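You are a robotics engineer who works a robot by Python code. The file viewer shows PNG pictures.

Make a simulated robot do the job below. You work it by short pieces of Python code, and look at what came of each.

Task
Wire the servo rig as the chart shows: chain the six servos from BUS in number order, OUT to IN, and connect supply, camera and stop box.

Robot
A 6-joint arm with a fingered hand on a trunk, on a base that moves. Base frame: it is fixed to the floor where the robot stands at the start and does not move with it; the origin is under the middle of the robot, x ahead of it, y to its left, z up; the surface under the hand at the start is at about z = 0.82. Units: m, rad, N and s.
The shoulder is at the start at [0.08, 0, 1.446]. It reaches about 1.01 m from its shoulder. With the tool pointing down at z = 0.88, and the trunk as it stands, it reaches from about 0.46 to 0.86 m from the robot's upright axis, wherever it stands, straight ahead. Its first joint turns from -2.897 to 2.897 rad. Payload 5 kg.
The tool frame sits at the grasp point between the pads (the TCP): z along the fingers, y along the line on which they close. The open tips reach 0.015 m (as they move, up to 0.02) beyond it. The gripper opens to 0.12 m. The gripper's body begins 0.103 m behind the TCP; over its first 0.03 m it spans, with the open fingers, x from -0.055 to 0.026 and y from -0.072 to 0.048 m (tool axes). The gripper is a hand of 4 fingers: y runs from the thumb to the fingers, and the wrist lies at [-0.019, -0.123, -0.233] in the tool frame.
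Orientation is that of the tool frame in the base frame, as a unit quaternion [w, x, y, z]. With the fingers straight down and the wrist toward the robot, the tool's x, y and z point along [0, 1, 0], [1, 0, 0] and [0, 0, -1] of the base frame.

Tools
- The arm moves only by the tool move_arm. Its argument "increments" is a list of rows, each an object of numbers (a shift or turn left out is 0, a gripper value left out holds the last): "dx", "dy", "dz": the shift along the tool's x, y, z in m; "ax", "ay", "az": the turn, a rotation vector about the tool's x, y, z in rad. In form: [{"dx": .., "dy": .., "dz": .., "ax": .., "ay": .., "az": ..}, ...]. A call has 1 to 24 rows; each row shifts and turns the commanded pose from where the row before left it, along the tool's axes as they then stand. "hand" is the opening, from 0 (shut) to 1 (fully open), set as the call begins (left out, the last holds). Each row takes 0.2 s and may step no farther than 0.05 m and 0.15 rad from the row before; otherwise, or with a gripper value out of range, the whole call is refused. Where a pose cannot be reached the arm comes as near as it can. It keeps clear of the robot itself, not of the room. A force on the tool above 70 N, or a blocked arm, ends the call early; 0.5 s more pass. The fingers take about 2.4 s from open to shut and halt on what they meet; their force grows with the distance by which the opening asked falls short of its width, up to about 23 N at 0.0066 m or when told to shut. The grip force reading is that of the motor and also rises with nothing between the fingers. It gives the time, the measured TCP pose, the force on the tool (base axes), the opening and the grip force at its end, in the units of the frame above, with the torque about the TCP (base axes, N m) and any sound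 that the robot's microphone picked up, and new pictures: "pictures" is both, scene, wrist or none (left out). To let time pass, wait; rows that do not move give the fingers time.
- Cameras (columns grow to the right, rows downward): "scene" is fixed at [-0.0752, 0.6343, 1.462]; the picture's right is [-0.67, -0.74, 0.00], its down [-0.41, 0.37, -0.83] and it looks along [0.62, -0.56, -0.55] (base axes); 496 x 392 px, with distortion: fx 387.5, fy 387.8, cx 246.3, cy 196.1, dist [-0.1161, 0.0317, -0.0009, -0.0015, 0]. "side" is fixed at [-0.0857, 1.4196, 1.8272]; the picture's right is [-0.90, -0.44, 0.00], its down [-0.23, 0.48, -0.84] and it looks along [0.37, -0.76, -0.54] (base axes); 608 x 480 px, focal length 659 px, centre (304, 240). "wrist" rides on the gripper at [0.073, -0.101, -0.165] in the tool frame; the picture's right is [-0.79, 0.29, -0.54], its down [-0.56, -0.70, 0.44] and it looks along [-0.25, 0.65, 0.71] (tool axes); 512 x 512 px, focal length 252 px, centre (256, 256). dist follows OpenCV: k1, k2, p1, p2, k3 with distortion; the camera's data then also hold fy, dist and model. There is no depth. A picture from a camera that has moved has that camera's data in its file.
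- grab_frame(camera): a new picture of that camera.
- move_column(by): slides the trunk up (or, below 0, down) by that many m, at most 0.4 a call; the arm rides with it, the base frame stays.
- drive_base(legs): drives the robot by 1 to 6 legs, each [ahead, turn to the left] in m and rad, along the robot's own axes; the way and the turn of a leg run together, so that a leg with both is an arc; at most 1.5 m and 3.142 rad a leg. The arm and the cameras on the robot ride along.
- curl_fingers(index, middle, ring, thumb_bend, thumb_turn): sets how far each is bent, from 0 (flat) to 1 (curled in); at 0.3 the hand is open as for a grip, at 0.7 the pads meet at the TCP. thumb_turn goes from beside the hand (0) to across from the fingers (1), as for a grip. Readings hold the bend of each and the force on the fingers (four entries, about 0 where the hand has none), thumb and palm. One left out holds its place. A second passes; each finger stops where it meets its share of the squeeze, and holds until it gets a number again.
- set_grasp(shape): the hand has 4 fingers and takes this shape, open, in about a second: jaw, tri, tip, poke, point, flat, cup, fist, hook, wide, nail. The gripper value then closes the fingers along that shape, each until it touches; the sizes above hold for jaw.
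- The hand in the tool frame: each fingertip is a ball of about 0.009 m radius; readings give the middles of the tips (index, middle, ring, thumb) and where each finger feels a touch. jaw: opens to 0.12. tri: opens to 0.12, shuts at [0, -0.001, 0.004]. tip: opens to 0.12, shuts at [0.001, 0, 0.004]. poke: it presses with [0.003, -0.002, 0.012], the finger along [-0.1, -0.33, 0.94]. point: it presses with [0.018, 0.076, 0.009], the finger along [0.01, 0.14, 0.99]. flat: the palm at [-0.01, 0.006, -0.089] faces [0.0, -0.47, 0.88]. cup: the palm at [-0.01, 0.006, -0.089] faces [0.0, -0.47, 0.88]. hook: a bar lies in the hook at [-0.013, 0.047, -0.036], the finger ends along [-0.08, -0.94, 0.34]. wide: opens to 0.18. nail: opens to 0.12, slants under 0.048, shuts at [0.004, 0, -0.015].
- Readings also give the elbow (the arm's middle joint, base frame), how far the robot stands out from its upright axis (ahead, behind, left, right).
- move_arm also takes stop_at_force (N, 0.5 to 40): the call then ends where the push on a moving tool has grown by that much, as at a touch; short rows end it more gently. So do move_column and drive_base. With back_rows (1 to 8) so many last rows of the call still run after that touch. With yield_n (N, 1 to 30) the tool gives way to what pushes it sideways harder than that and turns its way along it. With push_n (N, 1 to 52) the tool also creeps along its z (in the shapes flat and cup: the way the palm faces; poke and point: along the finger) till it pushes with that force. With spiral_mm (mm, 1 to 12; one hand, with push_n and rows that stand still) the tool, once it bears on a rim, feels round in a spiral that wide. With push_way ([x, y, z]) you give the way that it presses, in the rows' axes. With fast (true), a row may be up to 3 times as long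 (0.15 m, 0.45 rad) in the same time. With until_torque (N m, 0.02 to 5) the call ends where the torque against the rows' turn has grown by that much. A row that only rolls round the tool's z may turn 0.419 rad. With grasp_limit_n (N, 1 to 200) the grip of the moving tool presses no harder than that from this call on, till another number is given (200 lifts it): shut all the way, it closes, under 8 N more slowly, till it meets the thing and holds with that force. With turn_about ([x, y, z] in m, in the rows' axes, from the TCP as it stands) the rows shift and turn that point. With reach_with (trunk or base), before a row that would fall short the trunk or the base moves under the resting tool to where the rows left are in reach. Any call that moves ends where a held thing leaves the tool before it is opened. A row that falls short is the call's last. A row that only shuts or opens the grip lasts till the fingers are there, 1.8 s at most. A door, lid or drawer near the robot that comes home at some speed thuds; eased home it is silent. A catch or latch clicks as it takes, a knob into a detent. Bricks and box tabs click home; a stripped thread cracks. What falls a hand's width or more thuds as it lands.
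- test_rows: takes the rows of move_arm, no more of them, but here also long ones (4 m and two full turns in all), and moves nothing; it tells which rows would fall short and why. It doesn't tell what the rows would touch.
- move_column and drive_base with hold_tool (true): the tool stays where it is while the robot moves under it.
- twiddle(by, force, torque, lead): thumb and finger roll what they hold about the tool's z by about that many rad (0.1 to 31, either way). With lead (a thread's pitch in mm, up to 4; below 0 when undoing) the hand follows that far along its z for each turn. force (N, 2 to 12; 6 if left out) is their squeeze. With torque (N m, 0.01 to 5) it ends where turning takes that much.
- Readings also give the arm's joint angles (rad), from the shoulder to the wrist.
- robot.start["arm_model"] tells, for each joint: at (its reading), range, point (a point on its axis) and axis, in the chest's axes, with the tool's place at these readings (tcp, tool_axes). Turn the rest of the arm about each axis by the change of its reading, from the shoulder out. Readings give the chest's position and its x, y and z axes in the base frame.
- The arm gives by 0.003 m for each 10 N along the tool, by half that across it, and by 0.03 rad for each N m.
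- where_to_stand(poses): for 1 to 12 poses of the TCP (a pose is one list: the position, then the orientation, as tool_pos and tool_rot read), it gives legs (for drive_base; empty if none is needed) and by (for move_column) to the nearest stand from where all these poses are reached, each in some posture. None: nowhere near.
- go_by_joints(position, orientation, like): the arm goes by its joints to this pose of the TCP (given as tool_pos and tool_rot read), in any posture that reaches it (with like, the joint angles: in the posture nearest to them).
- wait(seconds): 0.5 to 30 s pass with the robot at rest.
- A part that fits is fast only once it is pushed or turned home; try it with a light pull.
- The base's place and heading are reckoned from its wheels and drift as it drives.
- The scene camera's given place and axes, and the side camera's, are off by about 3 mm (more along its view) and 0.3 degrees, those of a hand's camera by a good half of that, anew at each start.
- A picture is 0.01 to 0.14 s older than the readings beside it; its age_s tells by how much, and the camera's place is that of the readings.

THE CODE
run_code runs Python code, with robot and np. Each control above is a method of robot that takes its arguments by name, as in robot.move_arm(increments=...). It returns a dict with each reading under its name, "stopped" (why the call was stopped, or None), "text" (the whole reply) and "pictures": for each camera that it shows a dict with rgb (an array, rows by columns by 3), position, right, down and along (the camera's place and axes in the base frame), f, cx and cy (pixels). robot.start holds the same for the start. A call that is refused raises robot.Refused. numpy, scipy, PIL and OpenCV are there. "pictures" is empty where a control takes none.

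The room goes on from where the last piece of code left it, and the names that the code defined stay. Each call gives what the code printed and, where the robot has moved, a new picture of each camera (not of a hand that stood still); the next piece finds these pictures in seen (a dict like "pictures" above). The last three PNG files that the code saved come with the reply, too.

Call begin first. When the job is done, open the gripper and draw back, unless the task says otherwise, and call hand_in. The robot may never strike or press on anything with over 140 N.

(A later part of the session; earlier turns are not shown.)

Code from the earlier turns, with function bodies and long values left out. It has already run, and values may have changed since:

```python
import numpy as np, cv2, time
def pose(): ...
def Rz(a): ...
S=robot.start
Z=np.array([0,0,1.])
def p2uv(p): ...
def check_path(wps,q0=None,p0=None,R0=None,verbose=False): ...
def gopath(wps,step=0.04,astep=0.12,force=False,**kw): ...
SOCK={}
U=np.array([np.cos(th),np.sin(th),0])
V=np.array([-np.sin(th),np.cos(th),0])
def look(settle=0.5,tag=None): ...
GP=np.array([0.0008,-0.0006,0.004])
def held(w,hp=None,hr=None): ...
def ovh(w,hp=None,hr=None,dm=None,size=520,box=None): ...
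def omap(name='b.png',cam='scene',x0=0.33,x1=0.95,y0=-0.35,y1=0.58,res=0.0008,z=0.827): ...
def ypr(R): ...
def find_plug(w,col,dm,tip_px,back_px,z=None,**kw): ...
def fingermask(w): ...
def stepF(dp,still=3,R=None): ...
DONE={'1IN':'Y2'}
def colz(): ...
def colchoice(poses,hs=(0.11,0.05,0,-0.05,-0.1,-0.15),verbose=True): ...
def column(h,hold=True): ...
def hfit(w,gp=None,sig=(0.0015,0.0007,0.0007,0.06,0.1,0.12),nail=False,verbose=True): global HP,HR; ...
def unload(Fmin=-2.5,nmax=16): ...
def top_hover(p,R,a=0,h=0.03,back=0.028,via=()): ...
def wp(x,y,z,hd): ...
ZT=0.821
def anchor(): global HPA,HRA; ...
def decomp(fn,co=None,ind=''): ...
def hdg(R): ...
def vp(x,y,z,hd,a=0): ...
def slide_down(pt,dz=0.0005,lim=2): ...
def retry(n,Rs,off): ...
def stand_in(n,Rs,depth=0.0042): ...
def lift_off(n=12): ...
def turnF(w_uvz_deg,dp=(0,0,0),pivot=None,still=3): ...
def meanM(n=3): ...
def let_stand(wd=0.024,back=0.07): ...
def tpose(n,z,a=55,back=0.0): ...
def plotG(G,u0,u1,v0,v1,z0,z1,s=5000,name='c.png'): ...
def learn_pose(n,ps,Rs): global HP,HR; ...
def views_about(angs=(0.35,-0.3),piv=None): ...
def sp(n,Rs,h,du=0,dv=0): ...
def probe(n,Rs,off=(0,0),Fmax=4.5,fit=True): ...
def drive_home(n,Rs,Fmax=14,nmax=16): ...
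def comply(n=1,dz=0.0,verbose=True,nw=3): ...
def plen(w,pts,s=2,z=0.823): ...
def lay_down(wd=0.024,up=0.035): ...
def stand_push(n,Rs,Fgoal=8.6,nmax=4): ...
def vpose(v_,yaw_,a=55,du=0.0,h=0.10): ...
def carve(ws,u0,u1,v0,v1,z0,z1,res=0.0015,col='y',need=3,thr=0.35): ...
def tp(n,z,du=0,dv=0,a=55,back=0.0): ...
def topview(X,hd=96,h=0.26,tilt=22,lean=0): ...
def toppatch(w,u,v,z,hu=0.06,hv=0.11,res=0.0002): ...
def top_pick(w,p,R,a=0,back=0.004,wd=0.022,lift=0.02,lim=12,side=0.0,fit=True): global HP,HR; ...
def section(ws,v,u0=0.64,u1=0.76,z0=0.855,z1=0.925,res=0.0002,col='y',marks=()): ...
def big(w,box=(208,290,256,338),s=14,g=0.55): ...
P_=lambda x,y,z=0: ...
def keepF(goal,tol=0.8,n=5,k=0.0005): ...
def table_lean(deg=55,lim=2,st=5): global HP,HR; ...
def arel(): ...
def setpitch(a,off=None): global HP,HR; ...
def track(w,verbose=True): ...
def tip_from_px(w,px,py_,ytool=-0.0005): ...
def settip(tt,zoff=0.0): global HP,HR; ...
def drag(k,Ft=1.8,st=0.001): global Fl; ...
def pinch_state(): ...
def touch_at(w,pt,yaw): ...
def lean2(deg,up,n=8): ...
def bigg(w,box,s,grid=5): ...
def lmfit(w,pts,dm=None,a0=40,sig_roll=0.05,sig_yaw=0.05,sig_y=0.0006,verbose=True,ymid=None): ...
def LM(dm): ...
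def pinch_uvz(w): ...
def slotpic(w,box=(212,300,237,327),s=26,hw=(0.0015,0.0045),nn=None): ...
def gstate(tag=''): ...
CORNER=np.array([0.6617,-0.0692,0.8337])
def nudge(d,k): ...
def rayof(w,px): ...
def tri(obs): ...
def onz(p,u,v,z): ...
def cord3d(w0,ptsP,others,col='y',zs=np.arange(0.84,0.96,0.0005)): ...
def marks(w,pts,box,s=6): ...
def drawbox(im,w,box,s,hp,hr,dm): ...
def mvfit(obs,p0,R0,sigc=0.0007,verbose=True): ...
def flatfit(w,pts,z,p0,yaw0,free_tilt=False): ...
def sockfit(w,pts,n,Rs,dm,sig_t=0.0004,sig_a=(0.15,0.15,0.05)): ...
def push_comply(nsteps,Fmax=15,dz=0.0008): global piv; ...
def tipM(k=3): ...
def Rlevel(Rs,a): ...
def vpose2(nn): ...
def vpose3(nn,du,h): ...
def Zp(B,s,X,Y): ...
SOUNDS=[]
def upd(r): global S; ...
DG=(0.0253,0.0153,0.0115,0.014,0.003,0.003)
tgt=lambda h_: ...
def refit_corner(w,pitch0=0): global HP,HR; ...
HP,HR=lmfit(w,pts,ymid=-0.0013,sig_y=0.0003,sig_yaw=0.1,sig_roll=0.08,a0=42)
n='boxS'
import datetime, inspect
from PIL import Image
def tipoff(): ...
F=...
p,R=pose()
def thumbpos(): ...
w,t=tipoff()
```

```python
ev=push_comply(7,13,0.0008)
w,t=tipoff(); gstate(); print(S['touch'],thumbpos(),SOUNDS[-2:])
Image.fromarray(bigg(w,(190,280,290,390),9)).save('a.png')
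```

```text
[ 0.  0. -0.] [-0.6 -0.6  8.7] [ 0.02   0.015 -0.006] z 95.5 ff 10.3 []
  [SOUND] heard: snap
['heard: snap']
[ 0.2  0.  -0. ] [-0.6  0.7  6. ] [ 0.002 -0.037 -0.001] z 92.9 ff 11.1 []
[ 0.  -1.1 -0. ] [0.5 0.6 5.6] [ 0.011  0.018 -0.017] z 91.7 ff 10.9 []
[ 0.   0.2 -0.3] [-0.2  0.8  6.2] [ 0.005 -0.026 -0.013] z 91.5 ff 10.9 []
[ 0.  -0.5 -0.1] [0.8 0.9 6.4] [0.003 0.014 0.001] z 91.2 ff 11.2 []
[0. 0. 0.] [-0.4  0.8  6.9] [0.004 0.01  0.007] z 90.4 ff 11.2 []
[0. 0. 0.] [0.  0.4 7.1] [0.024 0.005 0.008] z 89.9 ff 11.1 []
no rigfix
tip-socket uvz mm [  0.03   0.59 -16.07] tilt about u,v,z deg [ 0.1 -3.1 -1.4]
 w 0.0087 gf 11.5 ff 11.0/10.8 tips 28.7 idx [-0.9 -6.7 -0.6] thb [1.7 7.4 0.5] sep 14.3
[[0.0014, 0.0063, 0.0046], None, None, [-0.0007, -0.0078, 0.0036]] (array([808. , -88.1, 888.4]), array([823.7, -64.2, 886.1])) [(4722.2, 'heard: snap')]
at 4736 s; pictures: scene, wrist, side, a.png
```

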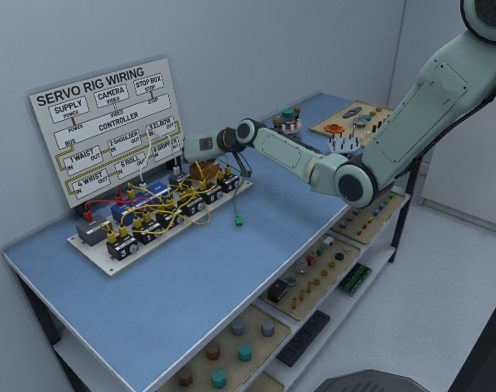

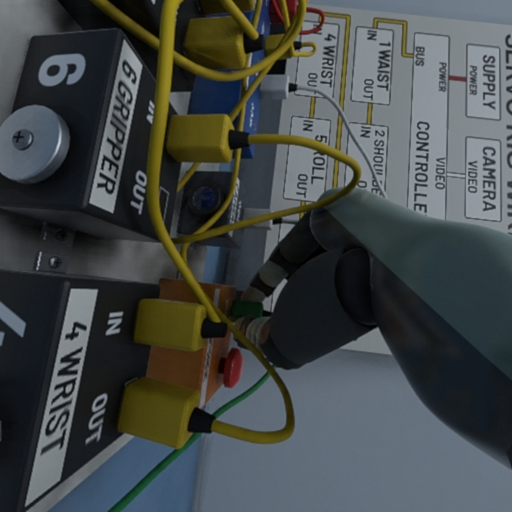

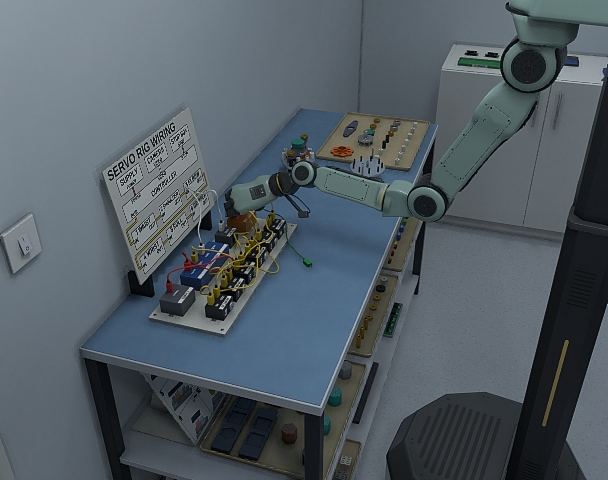

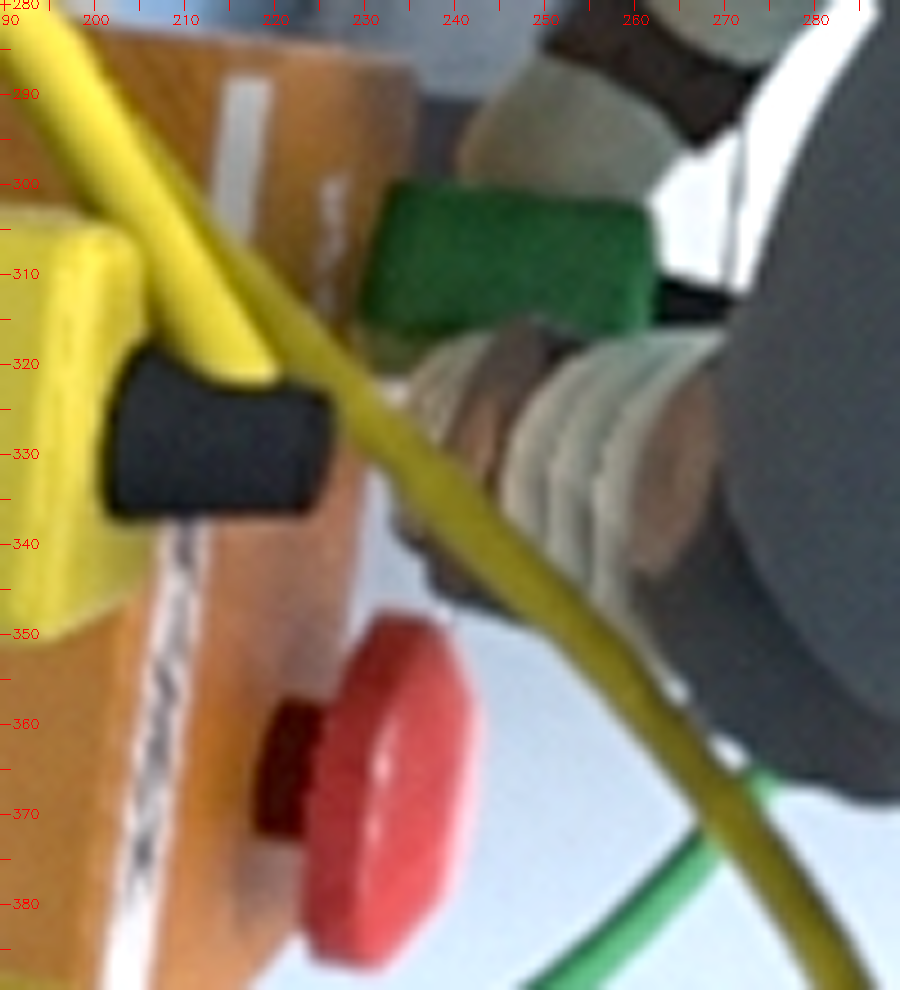

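```python
decomp(unload)
unload(Fmin=-2)
print(tipM()); gstate(); print(thumbpos())
w=look()
Image.fromarray(bigg(w,(190,280,290,390),9)).save('a.png')
```

```text
def unload (Fmin=-2.5, nmax=16)
  log=[]; L28: for(range(nmax))>L252; i=it; F=stepF((0, 0, 0.001)); log.append(('%.1f/%.1f'%(F[2],((S['tool_pos'][2]*1000)%100)))); ex=extra(); if(ex)FALSE>L226; log.append(str(ex)); L226: if((F[2]<Fmin))TRUE>L248; >L28; L248: range(nmax); >L256; L252: L256: print('pull',' '.join(log),'F',F.round(1)); return F;
pull 6.9/89.9 5.0/90.1 4.0/90.3 2.4/90.6 -0.4/91.7 -1.9/91.9 -4.0/91.7 F [-0.5 -0.2 -4. ]
(array([-1.3434, -0.0142, -5.0133]), array([-0.0049, -0.0413,  0.0167]))
 w 0.0090 gf 10.6 ff 10.0/10.6 tips 28.9 idx [ 0.  -5.   1.2] thb [1.7 7.5 1.6] sep 16.3
(array([807.4, -89.1, 889.1]), array([823.6, -65.2, 888.5]))
at 4744 s; pictures: scene, wrist, side, a.png
```

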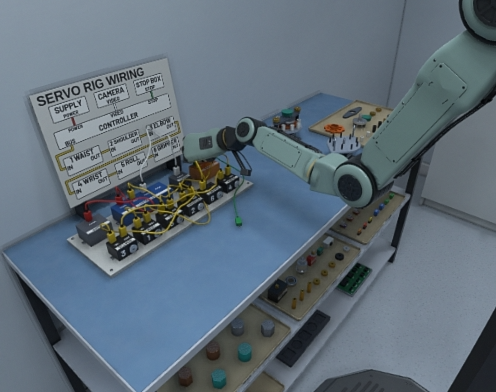

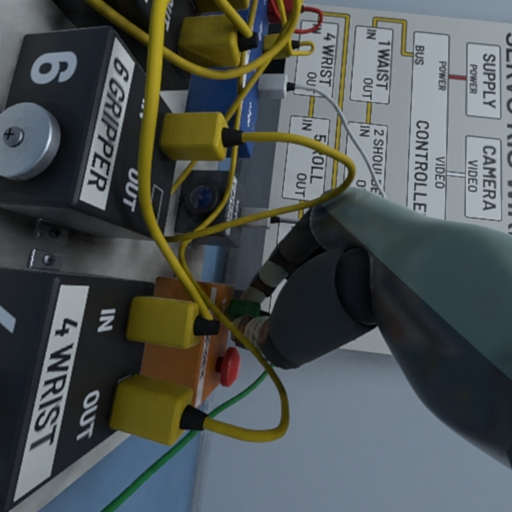

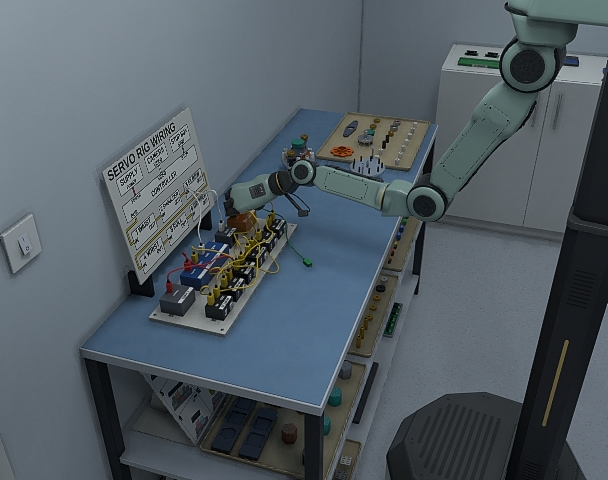

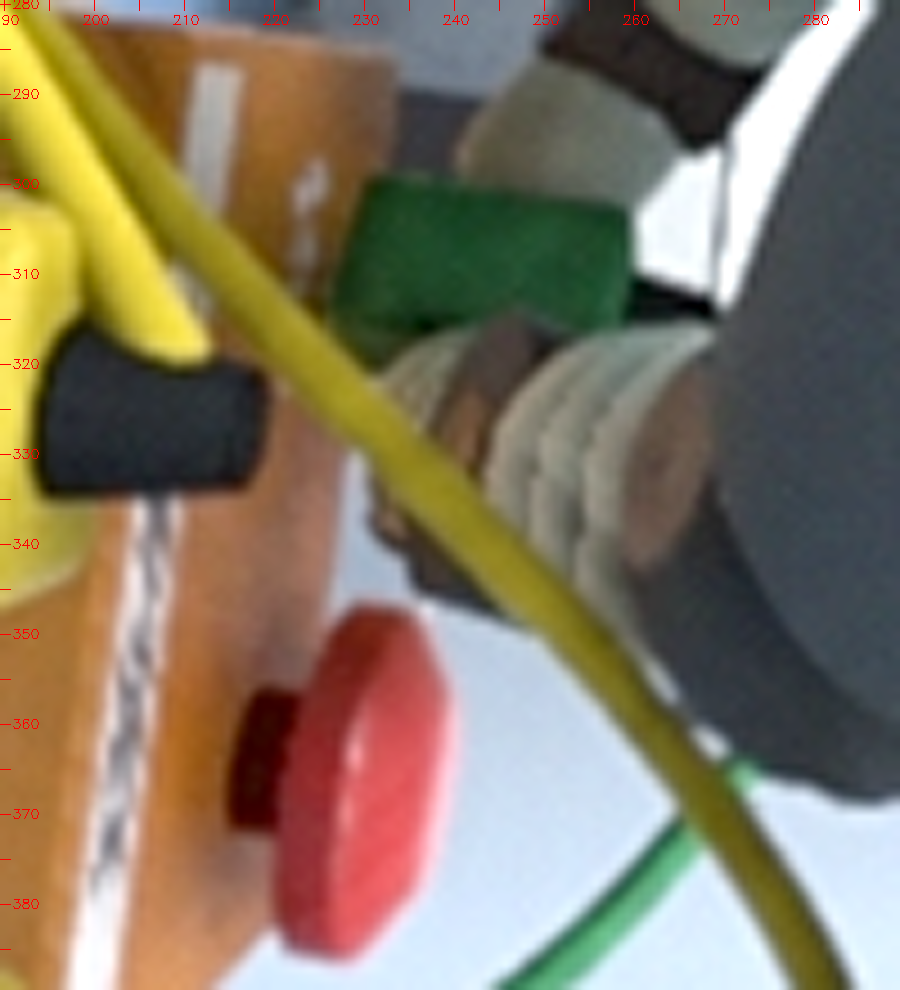

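```python
DONE[n]=True
for i in range(4):
    F=stepF(-Z*0.0008); print(F.round(1))
    if F[2]>-1: break
r=upd(robot.move_arm(increments=[{}]*5,hand=0.017/0.12)); print(r['stopped'])
gstate(); print(S['touch'],S['finger forces'],thumbpos(),tipM(1))
w=look()
Image.fromarray(bigg(w,(190,270,300,390),8)).save('a.png')
```

```text
[-1.4  0.  -4. ]
[-0.9 -0.6 -2.2]
[-0.7 -0.5 -0.7]
None
 w 0.0169 gf 0.1 ff 0.0/0.0 tips 36.6
Traceback (most recent call last):
  File "code561", line 6, in <module>
    gstate(); print(S['touch'],S['finger forces'],thumbpos(),tipM(1))
                    ~^^^^^^^^^
KeyError: 'touch'
at 4749 s; pictures: scene, wrist, side
```

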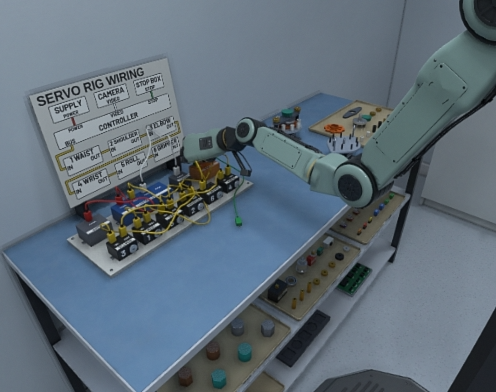

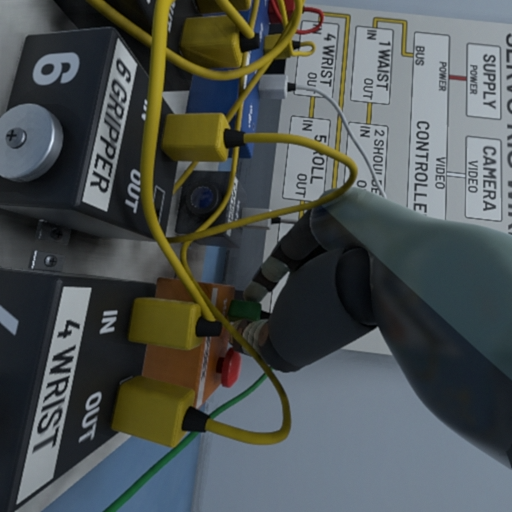

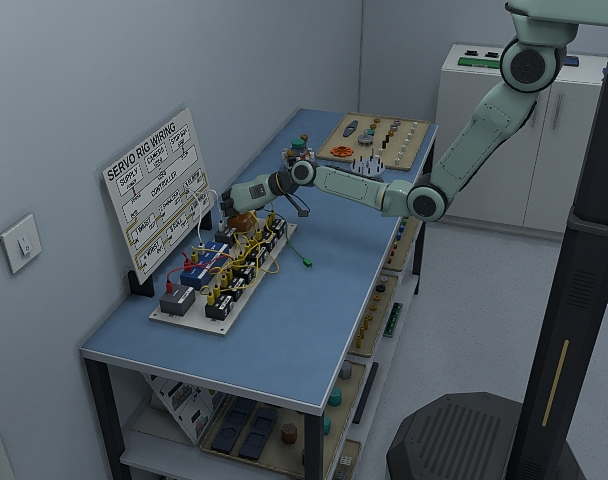

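```python
p,R=pose(); print(R[:,2], p2uv(R[:,2]))
d=-R[:,2]
r=gopath([(p+d*0.012+Z*0.003,R),(p+d*0.04+Z*0.006,R)],step=0.006,astep=0.08,stop_at_force=3)
print(S.get('touch'),S['finger forces'],S['contact_force'])
```

```text
[ 0.7141 -0.3179 -0.6237] [ 0.6664 -0.4086 -0.6237]
None [0.1, 0.0, 0.0, 0.1, 0.0, 0.1] [0.0, 0.3, -0.3]
at 4751 s; pictures: scene, wrist, side
```

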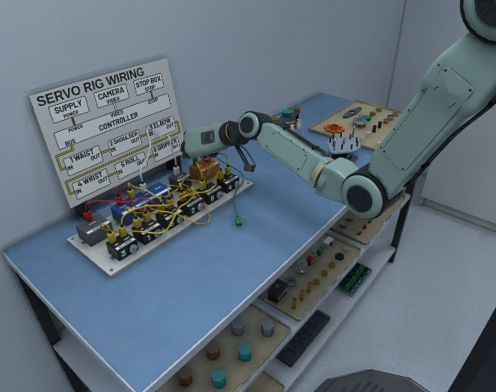

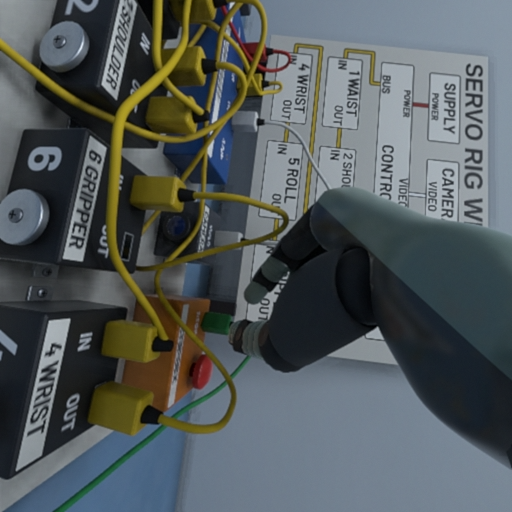

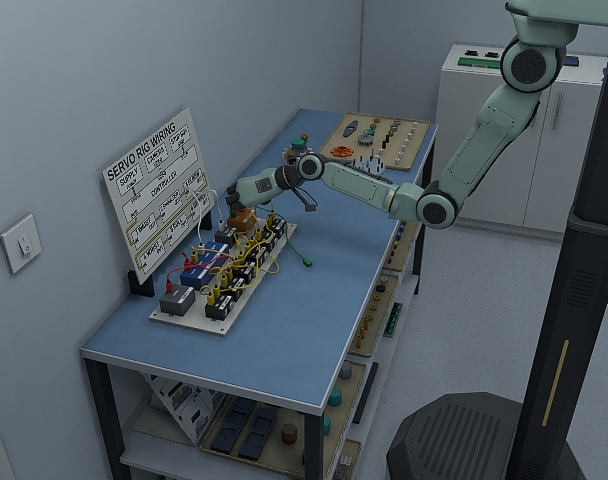

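```python
p,R=pose(); d=-R[:,2]
r=gopath([(p+d*0.04+Z*0.01,R),(p+d*0.08+Z*0.05,R)],step=0.012,astep=0.08,stop_at_force=3)
print(S.get('touch'),S['finger forces'],S['contact_force'])
```

```text
None [0.0, 0.1, 0.0, 0.1, 0.1, 0.0] [-0.3, -0.4, 0.0]
at 4756 s; pictures: scene, wrist, side
```

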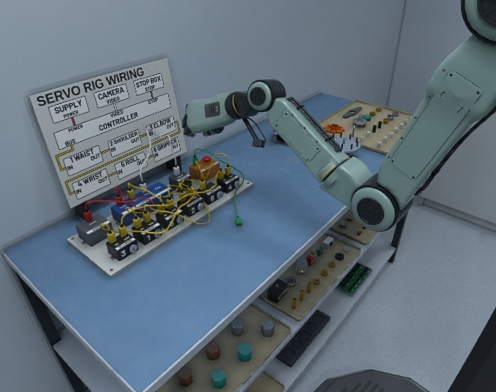

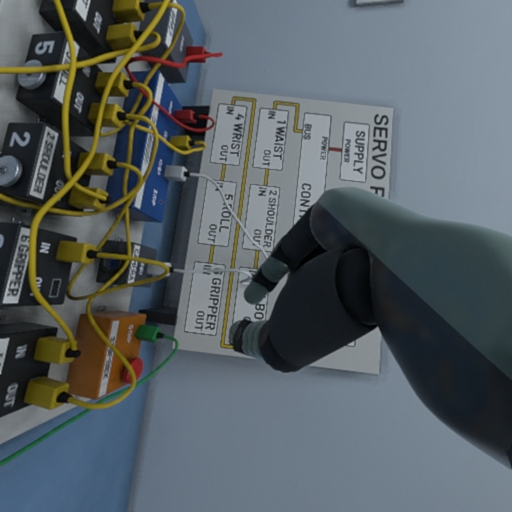

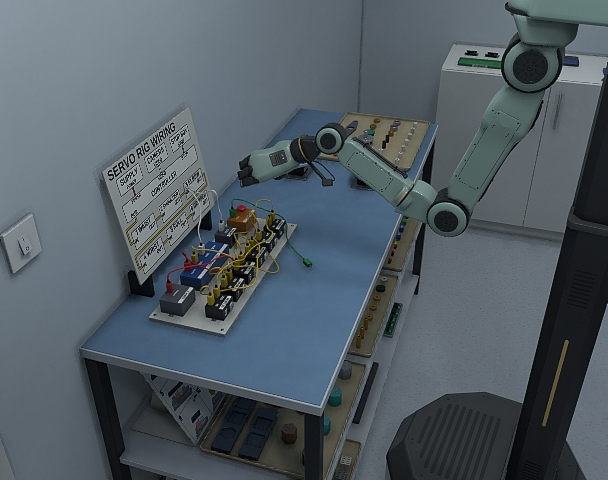

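```python
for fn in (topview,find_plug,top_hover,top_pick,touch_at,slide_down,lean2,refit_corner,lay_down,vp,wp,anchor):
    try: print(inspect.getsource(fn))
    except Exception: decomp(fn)
omap()
```

```text
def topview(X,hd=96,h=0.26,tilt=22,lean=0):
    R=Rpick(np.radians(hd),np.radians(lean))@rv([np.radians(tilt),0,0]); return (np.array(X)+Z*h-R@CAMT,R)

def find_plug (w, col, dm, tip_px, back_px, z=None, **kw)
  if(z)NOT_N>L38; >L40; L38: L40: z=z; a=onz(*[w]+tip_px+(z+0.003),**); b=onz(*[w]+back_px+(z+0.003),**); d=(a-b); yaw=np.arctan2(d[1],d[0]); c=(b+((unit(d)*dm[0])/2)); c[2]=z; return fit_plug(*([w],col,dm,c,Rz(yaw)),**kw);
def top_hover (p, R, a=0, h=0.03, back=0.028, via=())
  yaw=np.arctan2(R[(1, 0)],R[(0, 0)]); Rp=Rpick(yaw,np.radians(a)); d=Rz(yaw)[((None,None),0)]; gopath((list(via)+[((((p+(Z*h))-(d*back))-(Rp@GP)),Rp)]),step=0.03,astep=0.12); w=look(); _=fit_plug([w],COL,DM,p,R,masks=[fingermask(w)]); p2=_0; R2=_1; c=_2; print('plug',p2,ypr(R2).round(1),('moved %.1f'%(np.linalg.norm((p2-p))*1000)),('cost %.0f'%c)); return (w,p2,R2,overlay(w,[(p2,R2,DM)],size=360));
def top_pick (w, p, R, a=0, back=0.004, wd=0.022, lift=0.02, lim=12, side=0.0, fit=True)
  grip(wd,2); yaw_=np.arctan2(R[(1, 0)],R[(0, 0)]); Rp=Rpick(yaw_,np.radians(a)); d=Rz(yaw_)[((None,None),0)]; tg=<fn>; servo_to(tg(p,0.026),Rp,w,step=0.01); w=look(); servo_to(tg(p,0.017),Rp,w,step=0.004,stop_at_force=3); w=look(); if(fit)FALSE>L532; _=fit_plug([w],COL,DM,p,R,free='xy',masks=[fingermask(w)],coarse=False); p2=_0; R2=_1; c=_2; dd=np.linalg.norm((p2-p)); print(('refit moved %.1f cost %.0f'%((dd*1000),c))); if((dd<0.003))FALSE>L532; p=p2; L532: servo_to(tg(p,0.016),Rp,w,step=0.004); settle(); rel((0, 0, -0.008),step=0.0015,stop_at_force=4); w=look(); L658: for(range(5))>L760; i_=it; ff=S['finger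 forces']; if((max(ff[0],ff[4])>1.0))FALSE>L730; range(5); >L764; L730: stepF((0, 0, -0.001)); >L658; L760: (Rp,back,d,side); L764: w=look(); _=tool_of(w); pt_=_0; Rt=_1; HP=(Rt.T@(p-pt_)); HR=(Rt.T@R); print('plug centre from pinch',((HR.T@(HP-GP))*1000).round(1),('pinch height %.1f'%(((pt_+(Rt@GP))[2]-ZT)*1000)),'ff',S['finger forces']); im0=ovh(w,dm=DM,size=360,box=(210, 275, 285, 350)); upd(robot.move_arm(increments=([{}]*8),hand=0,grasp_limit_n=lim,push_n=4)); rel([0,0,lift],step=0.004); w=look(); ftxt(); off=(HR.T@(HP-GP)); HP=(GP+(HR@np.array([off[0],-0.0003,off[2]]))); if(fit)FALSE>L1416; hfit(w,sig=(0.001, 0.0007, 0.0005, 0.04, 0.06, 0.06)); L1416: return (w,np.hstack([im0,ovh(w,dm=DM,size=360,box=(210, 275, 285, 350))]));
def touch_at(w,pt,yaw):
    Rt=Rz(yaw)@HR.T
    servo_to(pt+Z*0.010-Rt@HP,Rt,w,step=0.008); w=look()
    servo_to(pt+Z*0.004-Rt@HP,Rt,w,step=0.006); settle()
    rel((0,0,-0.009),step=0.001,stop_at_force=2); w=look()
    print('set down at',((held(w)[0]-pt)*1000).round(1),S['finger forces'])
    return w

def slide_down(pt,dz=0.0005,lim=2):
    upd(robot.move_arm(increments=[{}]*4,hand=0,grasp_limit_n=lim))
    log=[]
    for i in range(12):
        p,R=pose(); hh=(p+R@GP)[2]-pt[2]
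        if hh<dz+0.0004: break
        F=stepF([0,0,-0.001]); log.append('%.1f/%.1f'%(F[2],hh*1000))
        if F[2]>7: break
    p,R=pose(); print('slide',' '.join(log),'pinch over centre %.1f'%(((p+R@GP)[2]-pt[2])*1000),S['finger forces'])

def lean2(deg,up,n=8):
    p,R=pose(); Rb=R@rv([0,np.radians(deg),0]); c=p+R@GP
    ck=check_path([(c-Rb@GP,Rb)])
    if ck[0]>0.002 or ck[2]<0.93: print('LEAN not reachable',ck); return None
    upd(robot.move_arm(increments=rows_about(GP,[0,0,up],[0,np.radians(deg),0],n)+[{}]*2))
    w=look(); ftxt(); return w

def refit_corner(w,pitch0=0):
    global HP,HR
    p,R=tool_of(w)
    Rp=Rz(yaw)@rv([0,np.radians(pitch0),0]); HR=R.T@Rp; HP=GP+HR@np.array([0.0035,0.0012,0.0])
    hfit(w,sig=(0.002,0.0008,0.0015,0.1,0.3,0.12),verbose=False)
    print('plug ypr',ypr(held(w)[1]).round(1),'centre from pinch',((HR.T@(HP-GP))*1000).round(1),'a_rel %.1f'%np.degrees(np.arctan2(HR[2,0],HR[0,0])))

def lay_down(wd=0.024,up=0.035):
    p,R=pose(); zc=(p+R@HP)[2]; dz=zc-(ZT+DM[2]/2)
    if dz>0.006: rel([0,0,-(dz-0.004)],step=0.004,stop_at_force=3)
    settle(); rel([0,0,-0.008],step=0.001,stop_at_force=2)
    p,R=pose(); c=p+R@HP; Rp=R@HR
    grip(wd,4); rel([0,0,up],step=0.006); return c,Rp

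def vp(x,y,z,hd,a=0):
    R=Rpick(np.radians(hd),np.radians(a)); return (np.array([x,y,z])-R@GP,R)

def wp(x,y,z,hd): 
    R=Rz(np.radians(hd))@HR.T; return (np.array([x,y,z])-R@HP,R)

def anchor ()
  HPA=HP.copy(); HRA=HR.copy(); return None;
at 4756 s; pictures: b.png
```

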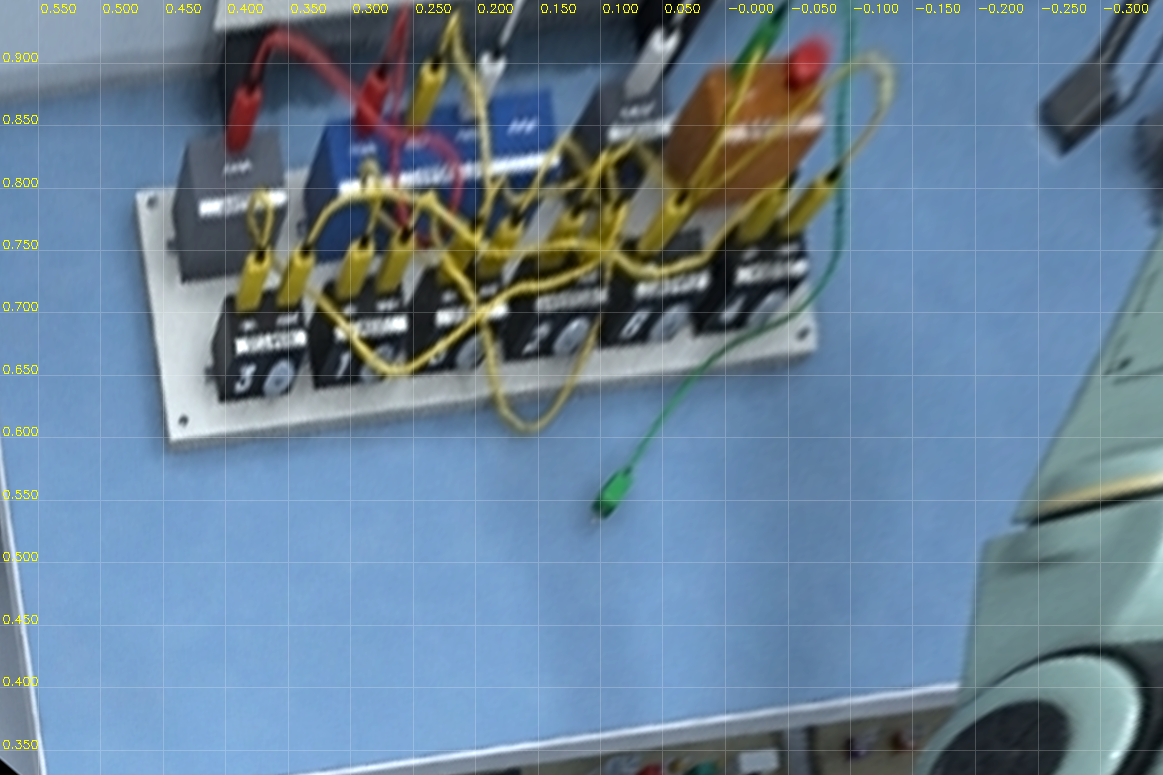

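```python
tv=vp(0.575,0.075,0.93,144)
poses=[tv,vp(0.553,0.09,0.833,144),vp(0.58,0.0,0.86,100),vp(0.61,-0.085,0.858,15),vp(0.645,-0.088,0.858,53)]
print(colchoice(poses))
p,R=pose(); print(p,colz(),S['joints'] if 'joints' in S else [k for k in S.keys()])
```

```text
0.11 [0.42 0.39 0.3  0.55 0.48]
0.05 [0.44 0.37 0.29 0.5  0.46]
0 [0.37 0.37 0.3  0.39 0.47]
-0.05 [0.25 0.39 0.33 0.27 0.49]
-0.1 [0.14 0.36 0.35 0.17 0.48]
-0.15 [-0.06  0.01  0.09 -0.04  0.21]
0
[0.7287 0.0707 1.0229] -0.028699999999999948 ['stopped', 'text', 'time', 'tool_pos', 'tool_rot', 'contact_force', 'moment', 'gripper_width', 'gripper_force', 'shape', 'bend', 'finger forces', 'fingertips', 'joint angles', 'elbow', "joints allow a turn about the tool's z of", 'trunk travel left (down, up)', 'robot x, y, heading', 'stands out', 'chest position', 'chest axes', 'pictures']
at 4756 s; pictures: none, as the robot has not moved
```

```python
print(np.array(S['fingertips']),S['bend'],GP)
column(0.06)
path=[vp(0.66,0.07,1.02,148,-25),vp(0.60,0.07,0.99,144,0)]
print(check_path(path))
r=gopath(path,step=0.03,astep=0.12,stop_at_force=5)
w=look()
```

```text
[[ 0.0019  0.0174  0.0052]
 [-0.011  -0.0037 -0.056 ]
 [-0.0334 -0.0088 -0.066 ]
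 [-0.0008 -0.0191  0.004 ]] [0.63, 0.93, 0.95, 0.64, 1.0] [ 0.0008 -0.0006  0.004 ]
(7.543572319360167e-12, np.float64(0.159162988376092), np.float64(1.1096250151166103), array([ 0.0841,  0.2567,  0.    ,  1.7427,  0.5416, -1.6196, -0.8931]))
at 4765 s; pictures: scene, wrist, side
```

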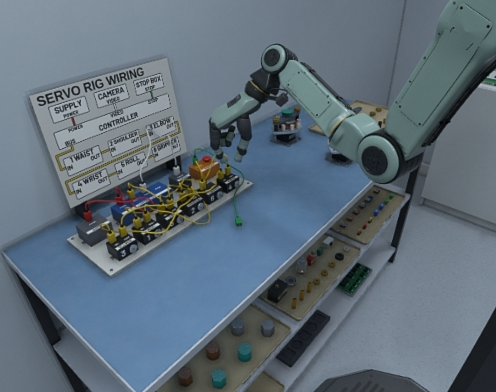

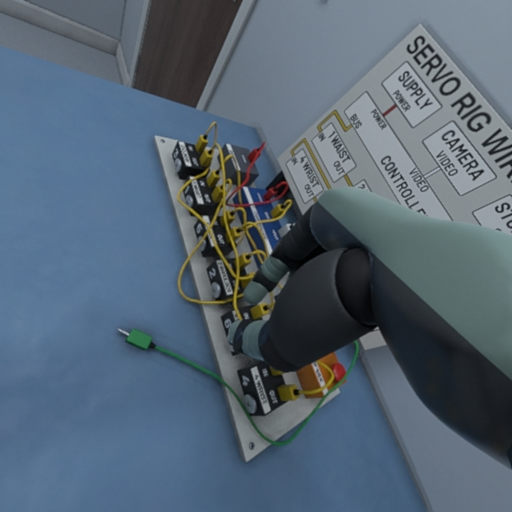

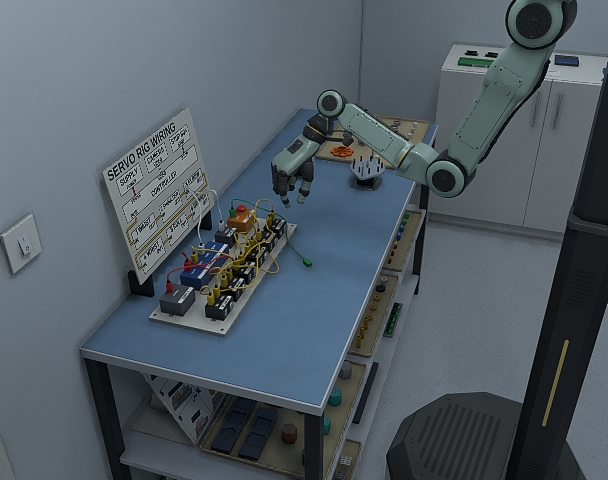

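```python
DM=DG; COL='g'
res=find_plug(w,'g',DG,(121,331),(150,344),z=ZT+DG[2]/2,masks=[fingermask(w)])
p1,R1=res[0],res[1]; print(p1,ypr(R1).round(1),res[2])
w,p1,R1,im=top_hover(p1,R1)
Image.fromarray(im).save('a.png')
```

```text
[0.5525 0.0903 0.8267] [147.4  -0.    0. ] 15.389703055838156
plug [0.5511 0.0881 0.8267] [148.5  -0.    0. ] moved 2.7 cost 50
at 4767 s; pictures: scene, wrist, side, a.png
```

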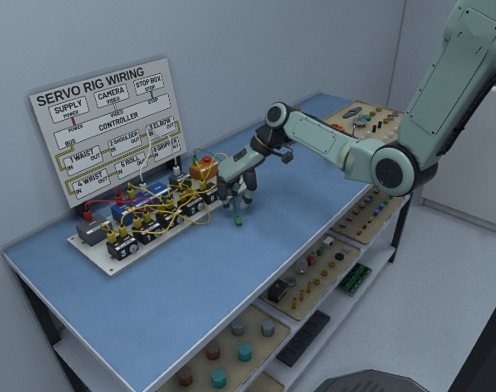

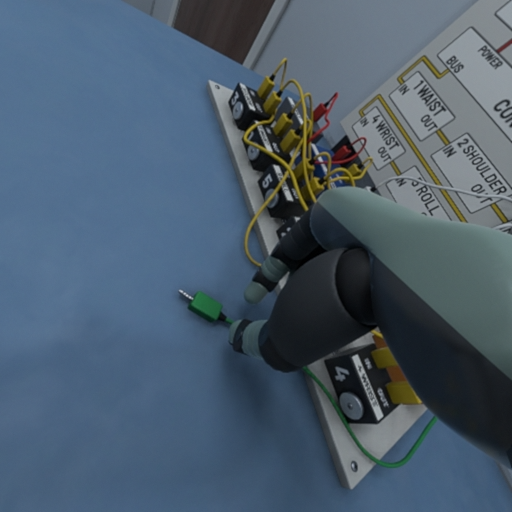

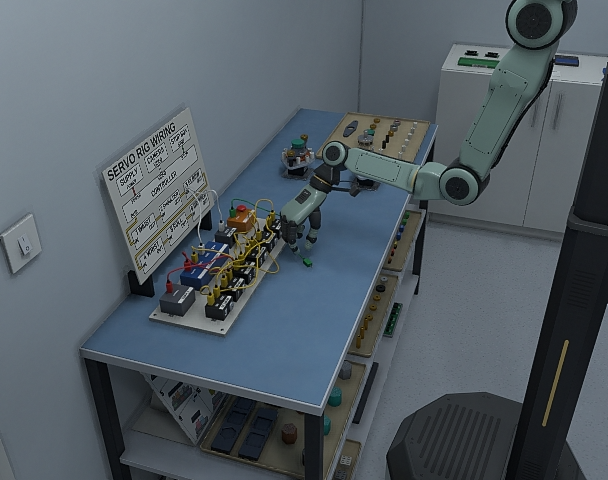

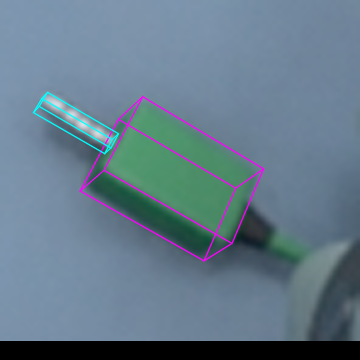

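```python
w,im=top_pick(w,p1,R1,back=0.005,lift=0.025,lim=9)
gstate()
print('off',(HR.T@(HP-GP)*1000).round(1),ypr(held(w)[1]).round(1))
Image.fromarray(im).save('a.png')
```

```text
refit moved 1.8 cost 93
plug centre from pinch [ 5.9 -0.4 -5.6] pinch height 11.3 ff [1.6, 0.0, 0.0, 0.1, 1.0, 0.0]
t 4780.4 pos [0.5563, 0.0872, 0.8588] F [-0.2, 0.12, -0.16] M [-0.01, 0.05, 0.02] w 0.0136 gf 8.8 ff [7.7, 0.0, 0.1, 0.1, 7.7, 0.0] tips [0.0018, 0.0145, 0.0048] [0.0002, -0.014, 0.0028] touch [[0.0026, 0.0093, 0.0053], None, None, [-0.0005, -0.007, 0.0019]] stop None []
held mm [-1.19 -0.07  0.12] deg [-2.2  0.3  1.5] cost 99
 w 0.0136 gf 8.8 ff 7.7/7.7 tips 28.6 idx [ 0.8 -5.2  0.5] thb [-0.7  7.  -0.9] sep 16.9
off [ 4.7 -0.3 -5.4] [150.1   0.3  -2.1]
at 4780 s; pictures: scene, wrist, side, a.png
```

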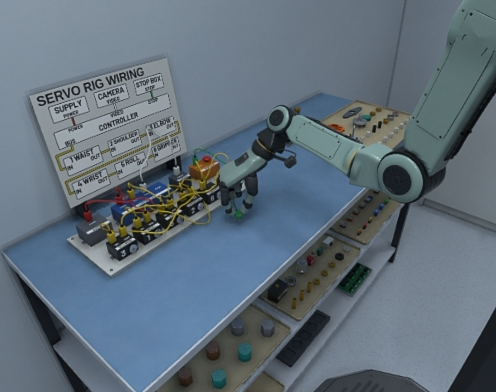

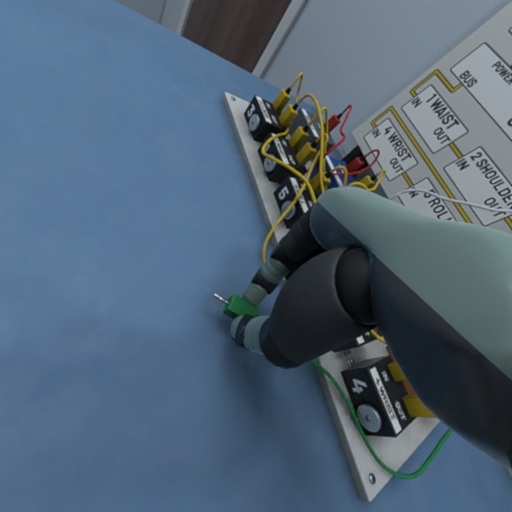

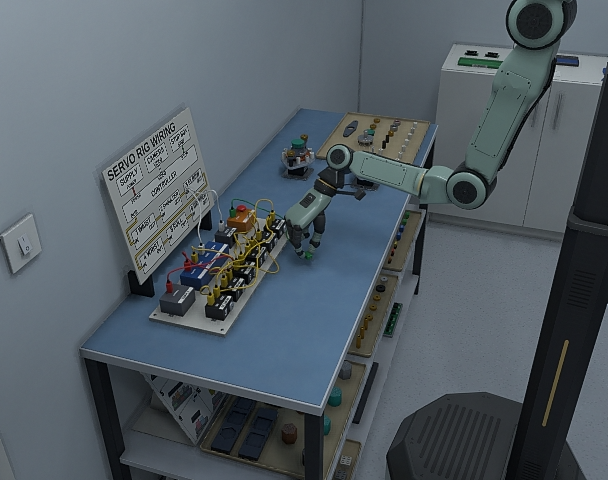

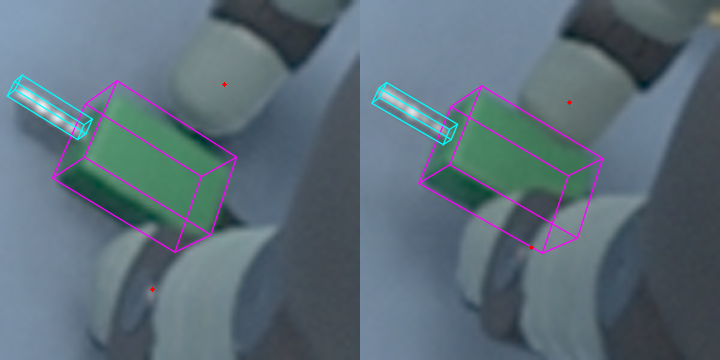

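```python
path=[wp(0.55,0.0,0.856,140),wp(0.56,-0.10,0.856,115)]
print(check_path(path))
r=gopath(path,step=0.012,astep=0.08,stop_at_force=4); gstate()
w=look()
```

```text
(1.1435848607939958e-08, np.float64(0.0884808226915374), np.float64(1.0403054159172354), array([ 0.4114,  0.098 ,  0.    ,  1.5826,  0.4591, -1.2704, -0.8601]))
 w 0.0136 gf 9.3 ff 7.8/7.7 tips 28.6 idx [-0.2 -5.3  0.5] thb [ 0.3  6.5 -0.1] sep 16.9
at 4789 s; pictures: scene, wrist, side
```

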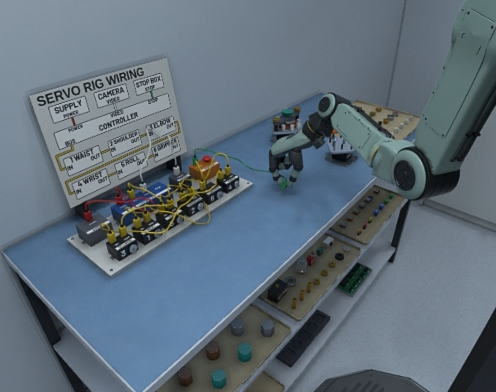

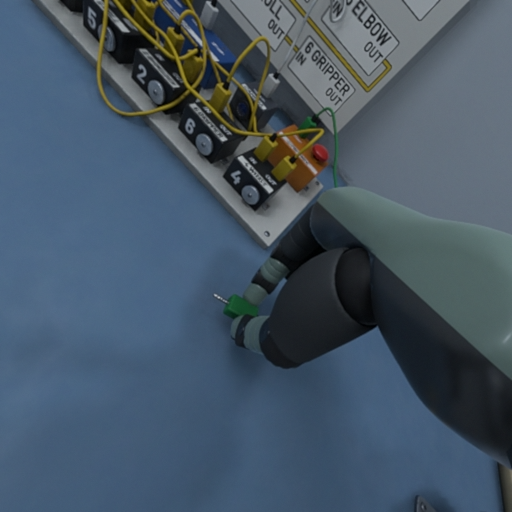

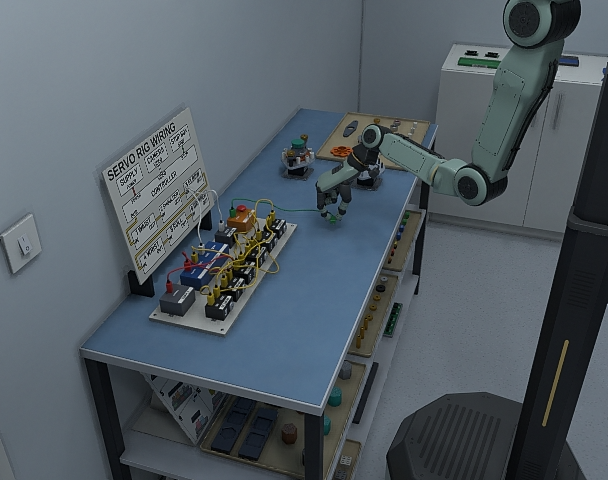

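```python
column(0.08)
path=[wp(0.605,-0.11,0.857,82),wp(0.645,-0.088,0.858,53)]
print(check_path(path))
r=gopath(path,step=0.01,astep=0.07,stop_at_force=4); gstate()
w=look()
hfit(w,sig=(0.001,0.0007,0.0005,0.04,0.06,0.06))
print('off',(HR.T@(HP-GP)*1000).round(1),ypr(held(w)[1]).round(1))
Image.fromarray(ovh(w,dm=DM,size=600,box=(200,270,290,360))).save('a.png')
```

```text
(1.9921637353313706e-13, np.float64(0.20995433577954487), np.float64(1.0460109845366072), array([ 0.0807,  0.2025,  0.    ,  1.4002, -0.363 , -1.1009,  0.6802]))
 w 0.0136 gf 9.0 ff 7.7/7.7 tips 28.6 idx [-0.3 -5.2  0.3] thb [0.  6.5 0.1] sep 17.0
held mm [-0.49 -0.19 -0.53] deg [ 2.1 -0.9  0.6] cost 176
off [ 4.2 -0.5 -6. ] [53.7 -0.5  2.1]
at 4795 s; pictures: scene, wrist, side, a.png
```

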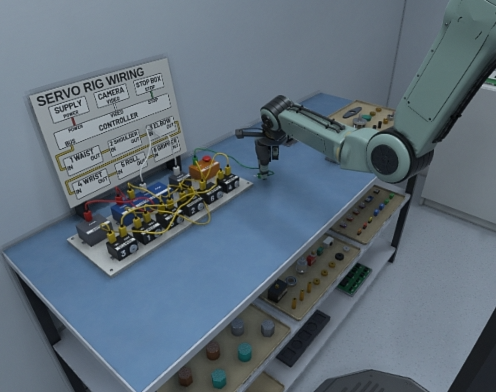

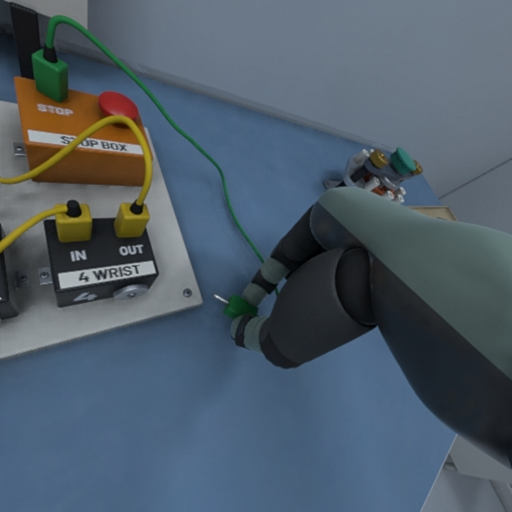

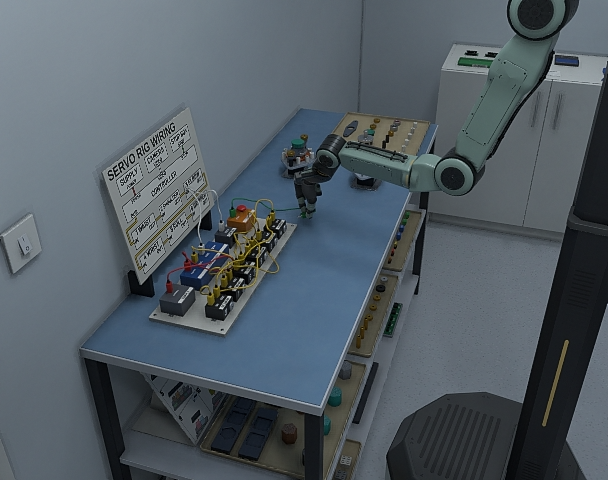

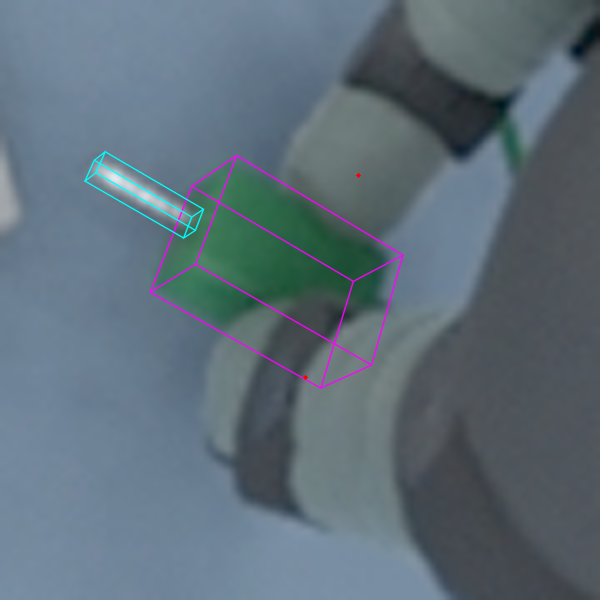

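```python
yaw=np.radians(52.7); d=Rz(yaw)[:,0]
off=HR.T@(HP-GP)
pt=np.array(CORNER)+d*(0.0045+off[0])+Z*0.00575
w=touch_at(w,pt,yaw)
im0=ovh(w,dm=DM,size=500,box=(200,270,290,360))
gstate(); print(S['contact_force'])
Image.fromarray(im0).save('a.png')
```

```text
set down at [ 0.4  0.7 -2.6] [7.9, 0.1, 0.1, 0.0, 8.0, 0.0]
 w 0.0156 gf 8.7 ff 7.9/8.0 tips 30.4 idx [-0.9 -7.3 -1.3] thb [0.1 6.9 1.1] sep 16.0
[-0.6, 0.1, 0.3]
at 4801 s; pictures: scene, wrist, side, a.png
```

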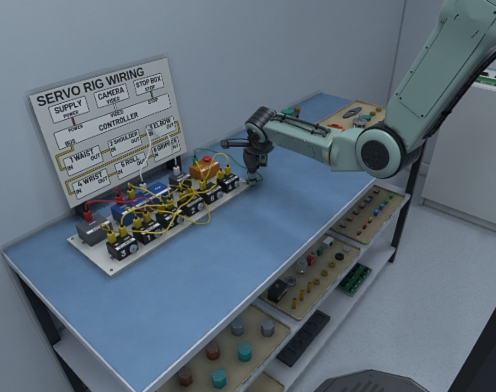

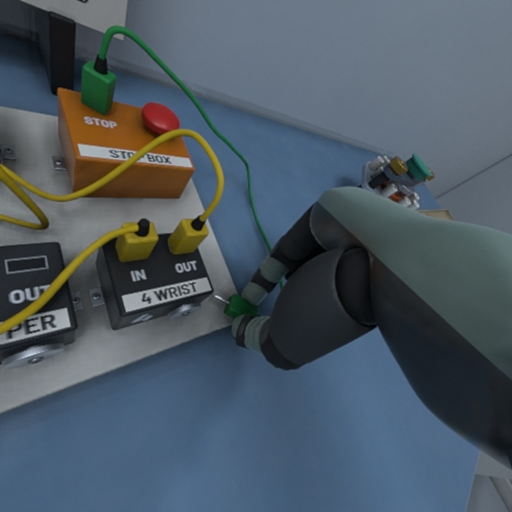

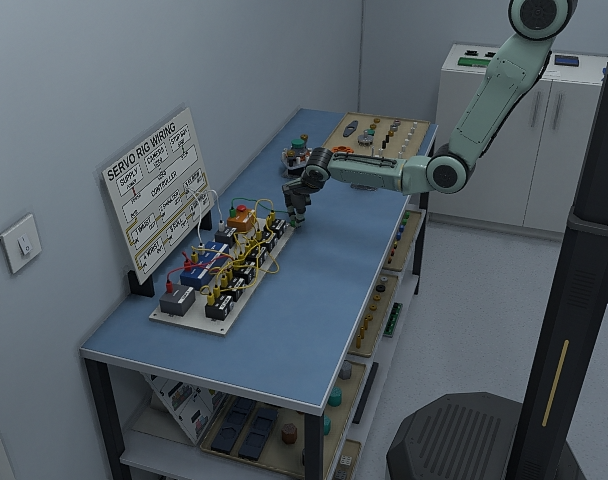

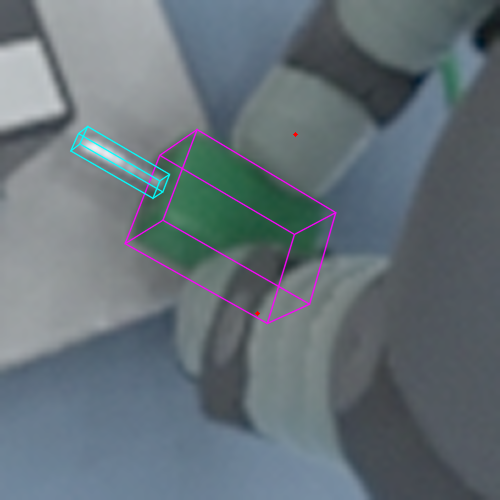

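```python
slide_down(pt-Z*0.001); gstate()
w=look(); im0=ovh(w,dm=DM,size=400,box=(200,270,290,360))
w=lean2(14,0,n=5); gstate(); refit_corner(w,-5)
im1=ovh(w,dm=DM,size=400,box=(200,270,290,360))
Image.fromarray(np.hstack([im0,im1])).save('a.png')
```

```text
slide 1.5/4.0 1.7/4.2 1.4/2.5 pinch over centre 0.7 [1.9, 0.0, 0.0, 0.1, 1.9, 0.0]
 w 0.0117 gf 1.5 ff 1.9/1.9 tips 31.8 idx [ 0.4 -7.4  0.4] thb [0.6 7.8 0.9] sep 16.6
t 4807.5 pos [0.6633, -0.0669, 0.8445] F [-0.19, -0.12, 0.59] M [0.01, -0.02, -0.01] w 0.01 gf 2.2 ff [1.5, 0.0, 0.0, 0.0, 1.7, 0.1] tips [0.0022, 0.0164, 0.0058] [-0.0012, -0.0162, 0.0043] touch [[0.0, 0.0077, 0.0042], None, None, [0.0001, -0.0079, 0.0038]] stop None []
 w 0.0100 gf 2.2 ff 1.5/1.7 tips 32.8 idx [-2.2 -8.7 -1.6] thb [ 1.3  8.3 -0.5] sep 15.6
plug ypr [59.  -3.7 -3.8] centre from pinch [ 4.8  0.6 -1. ] a_rel 9.9
at 4808 s; pictures: scene, wrist, side, a.png
```

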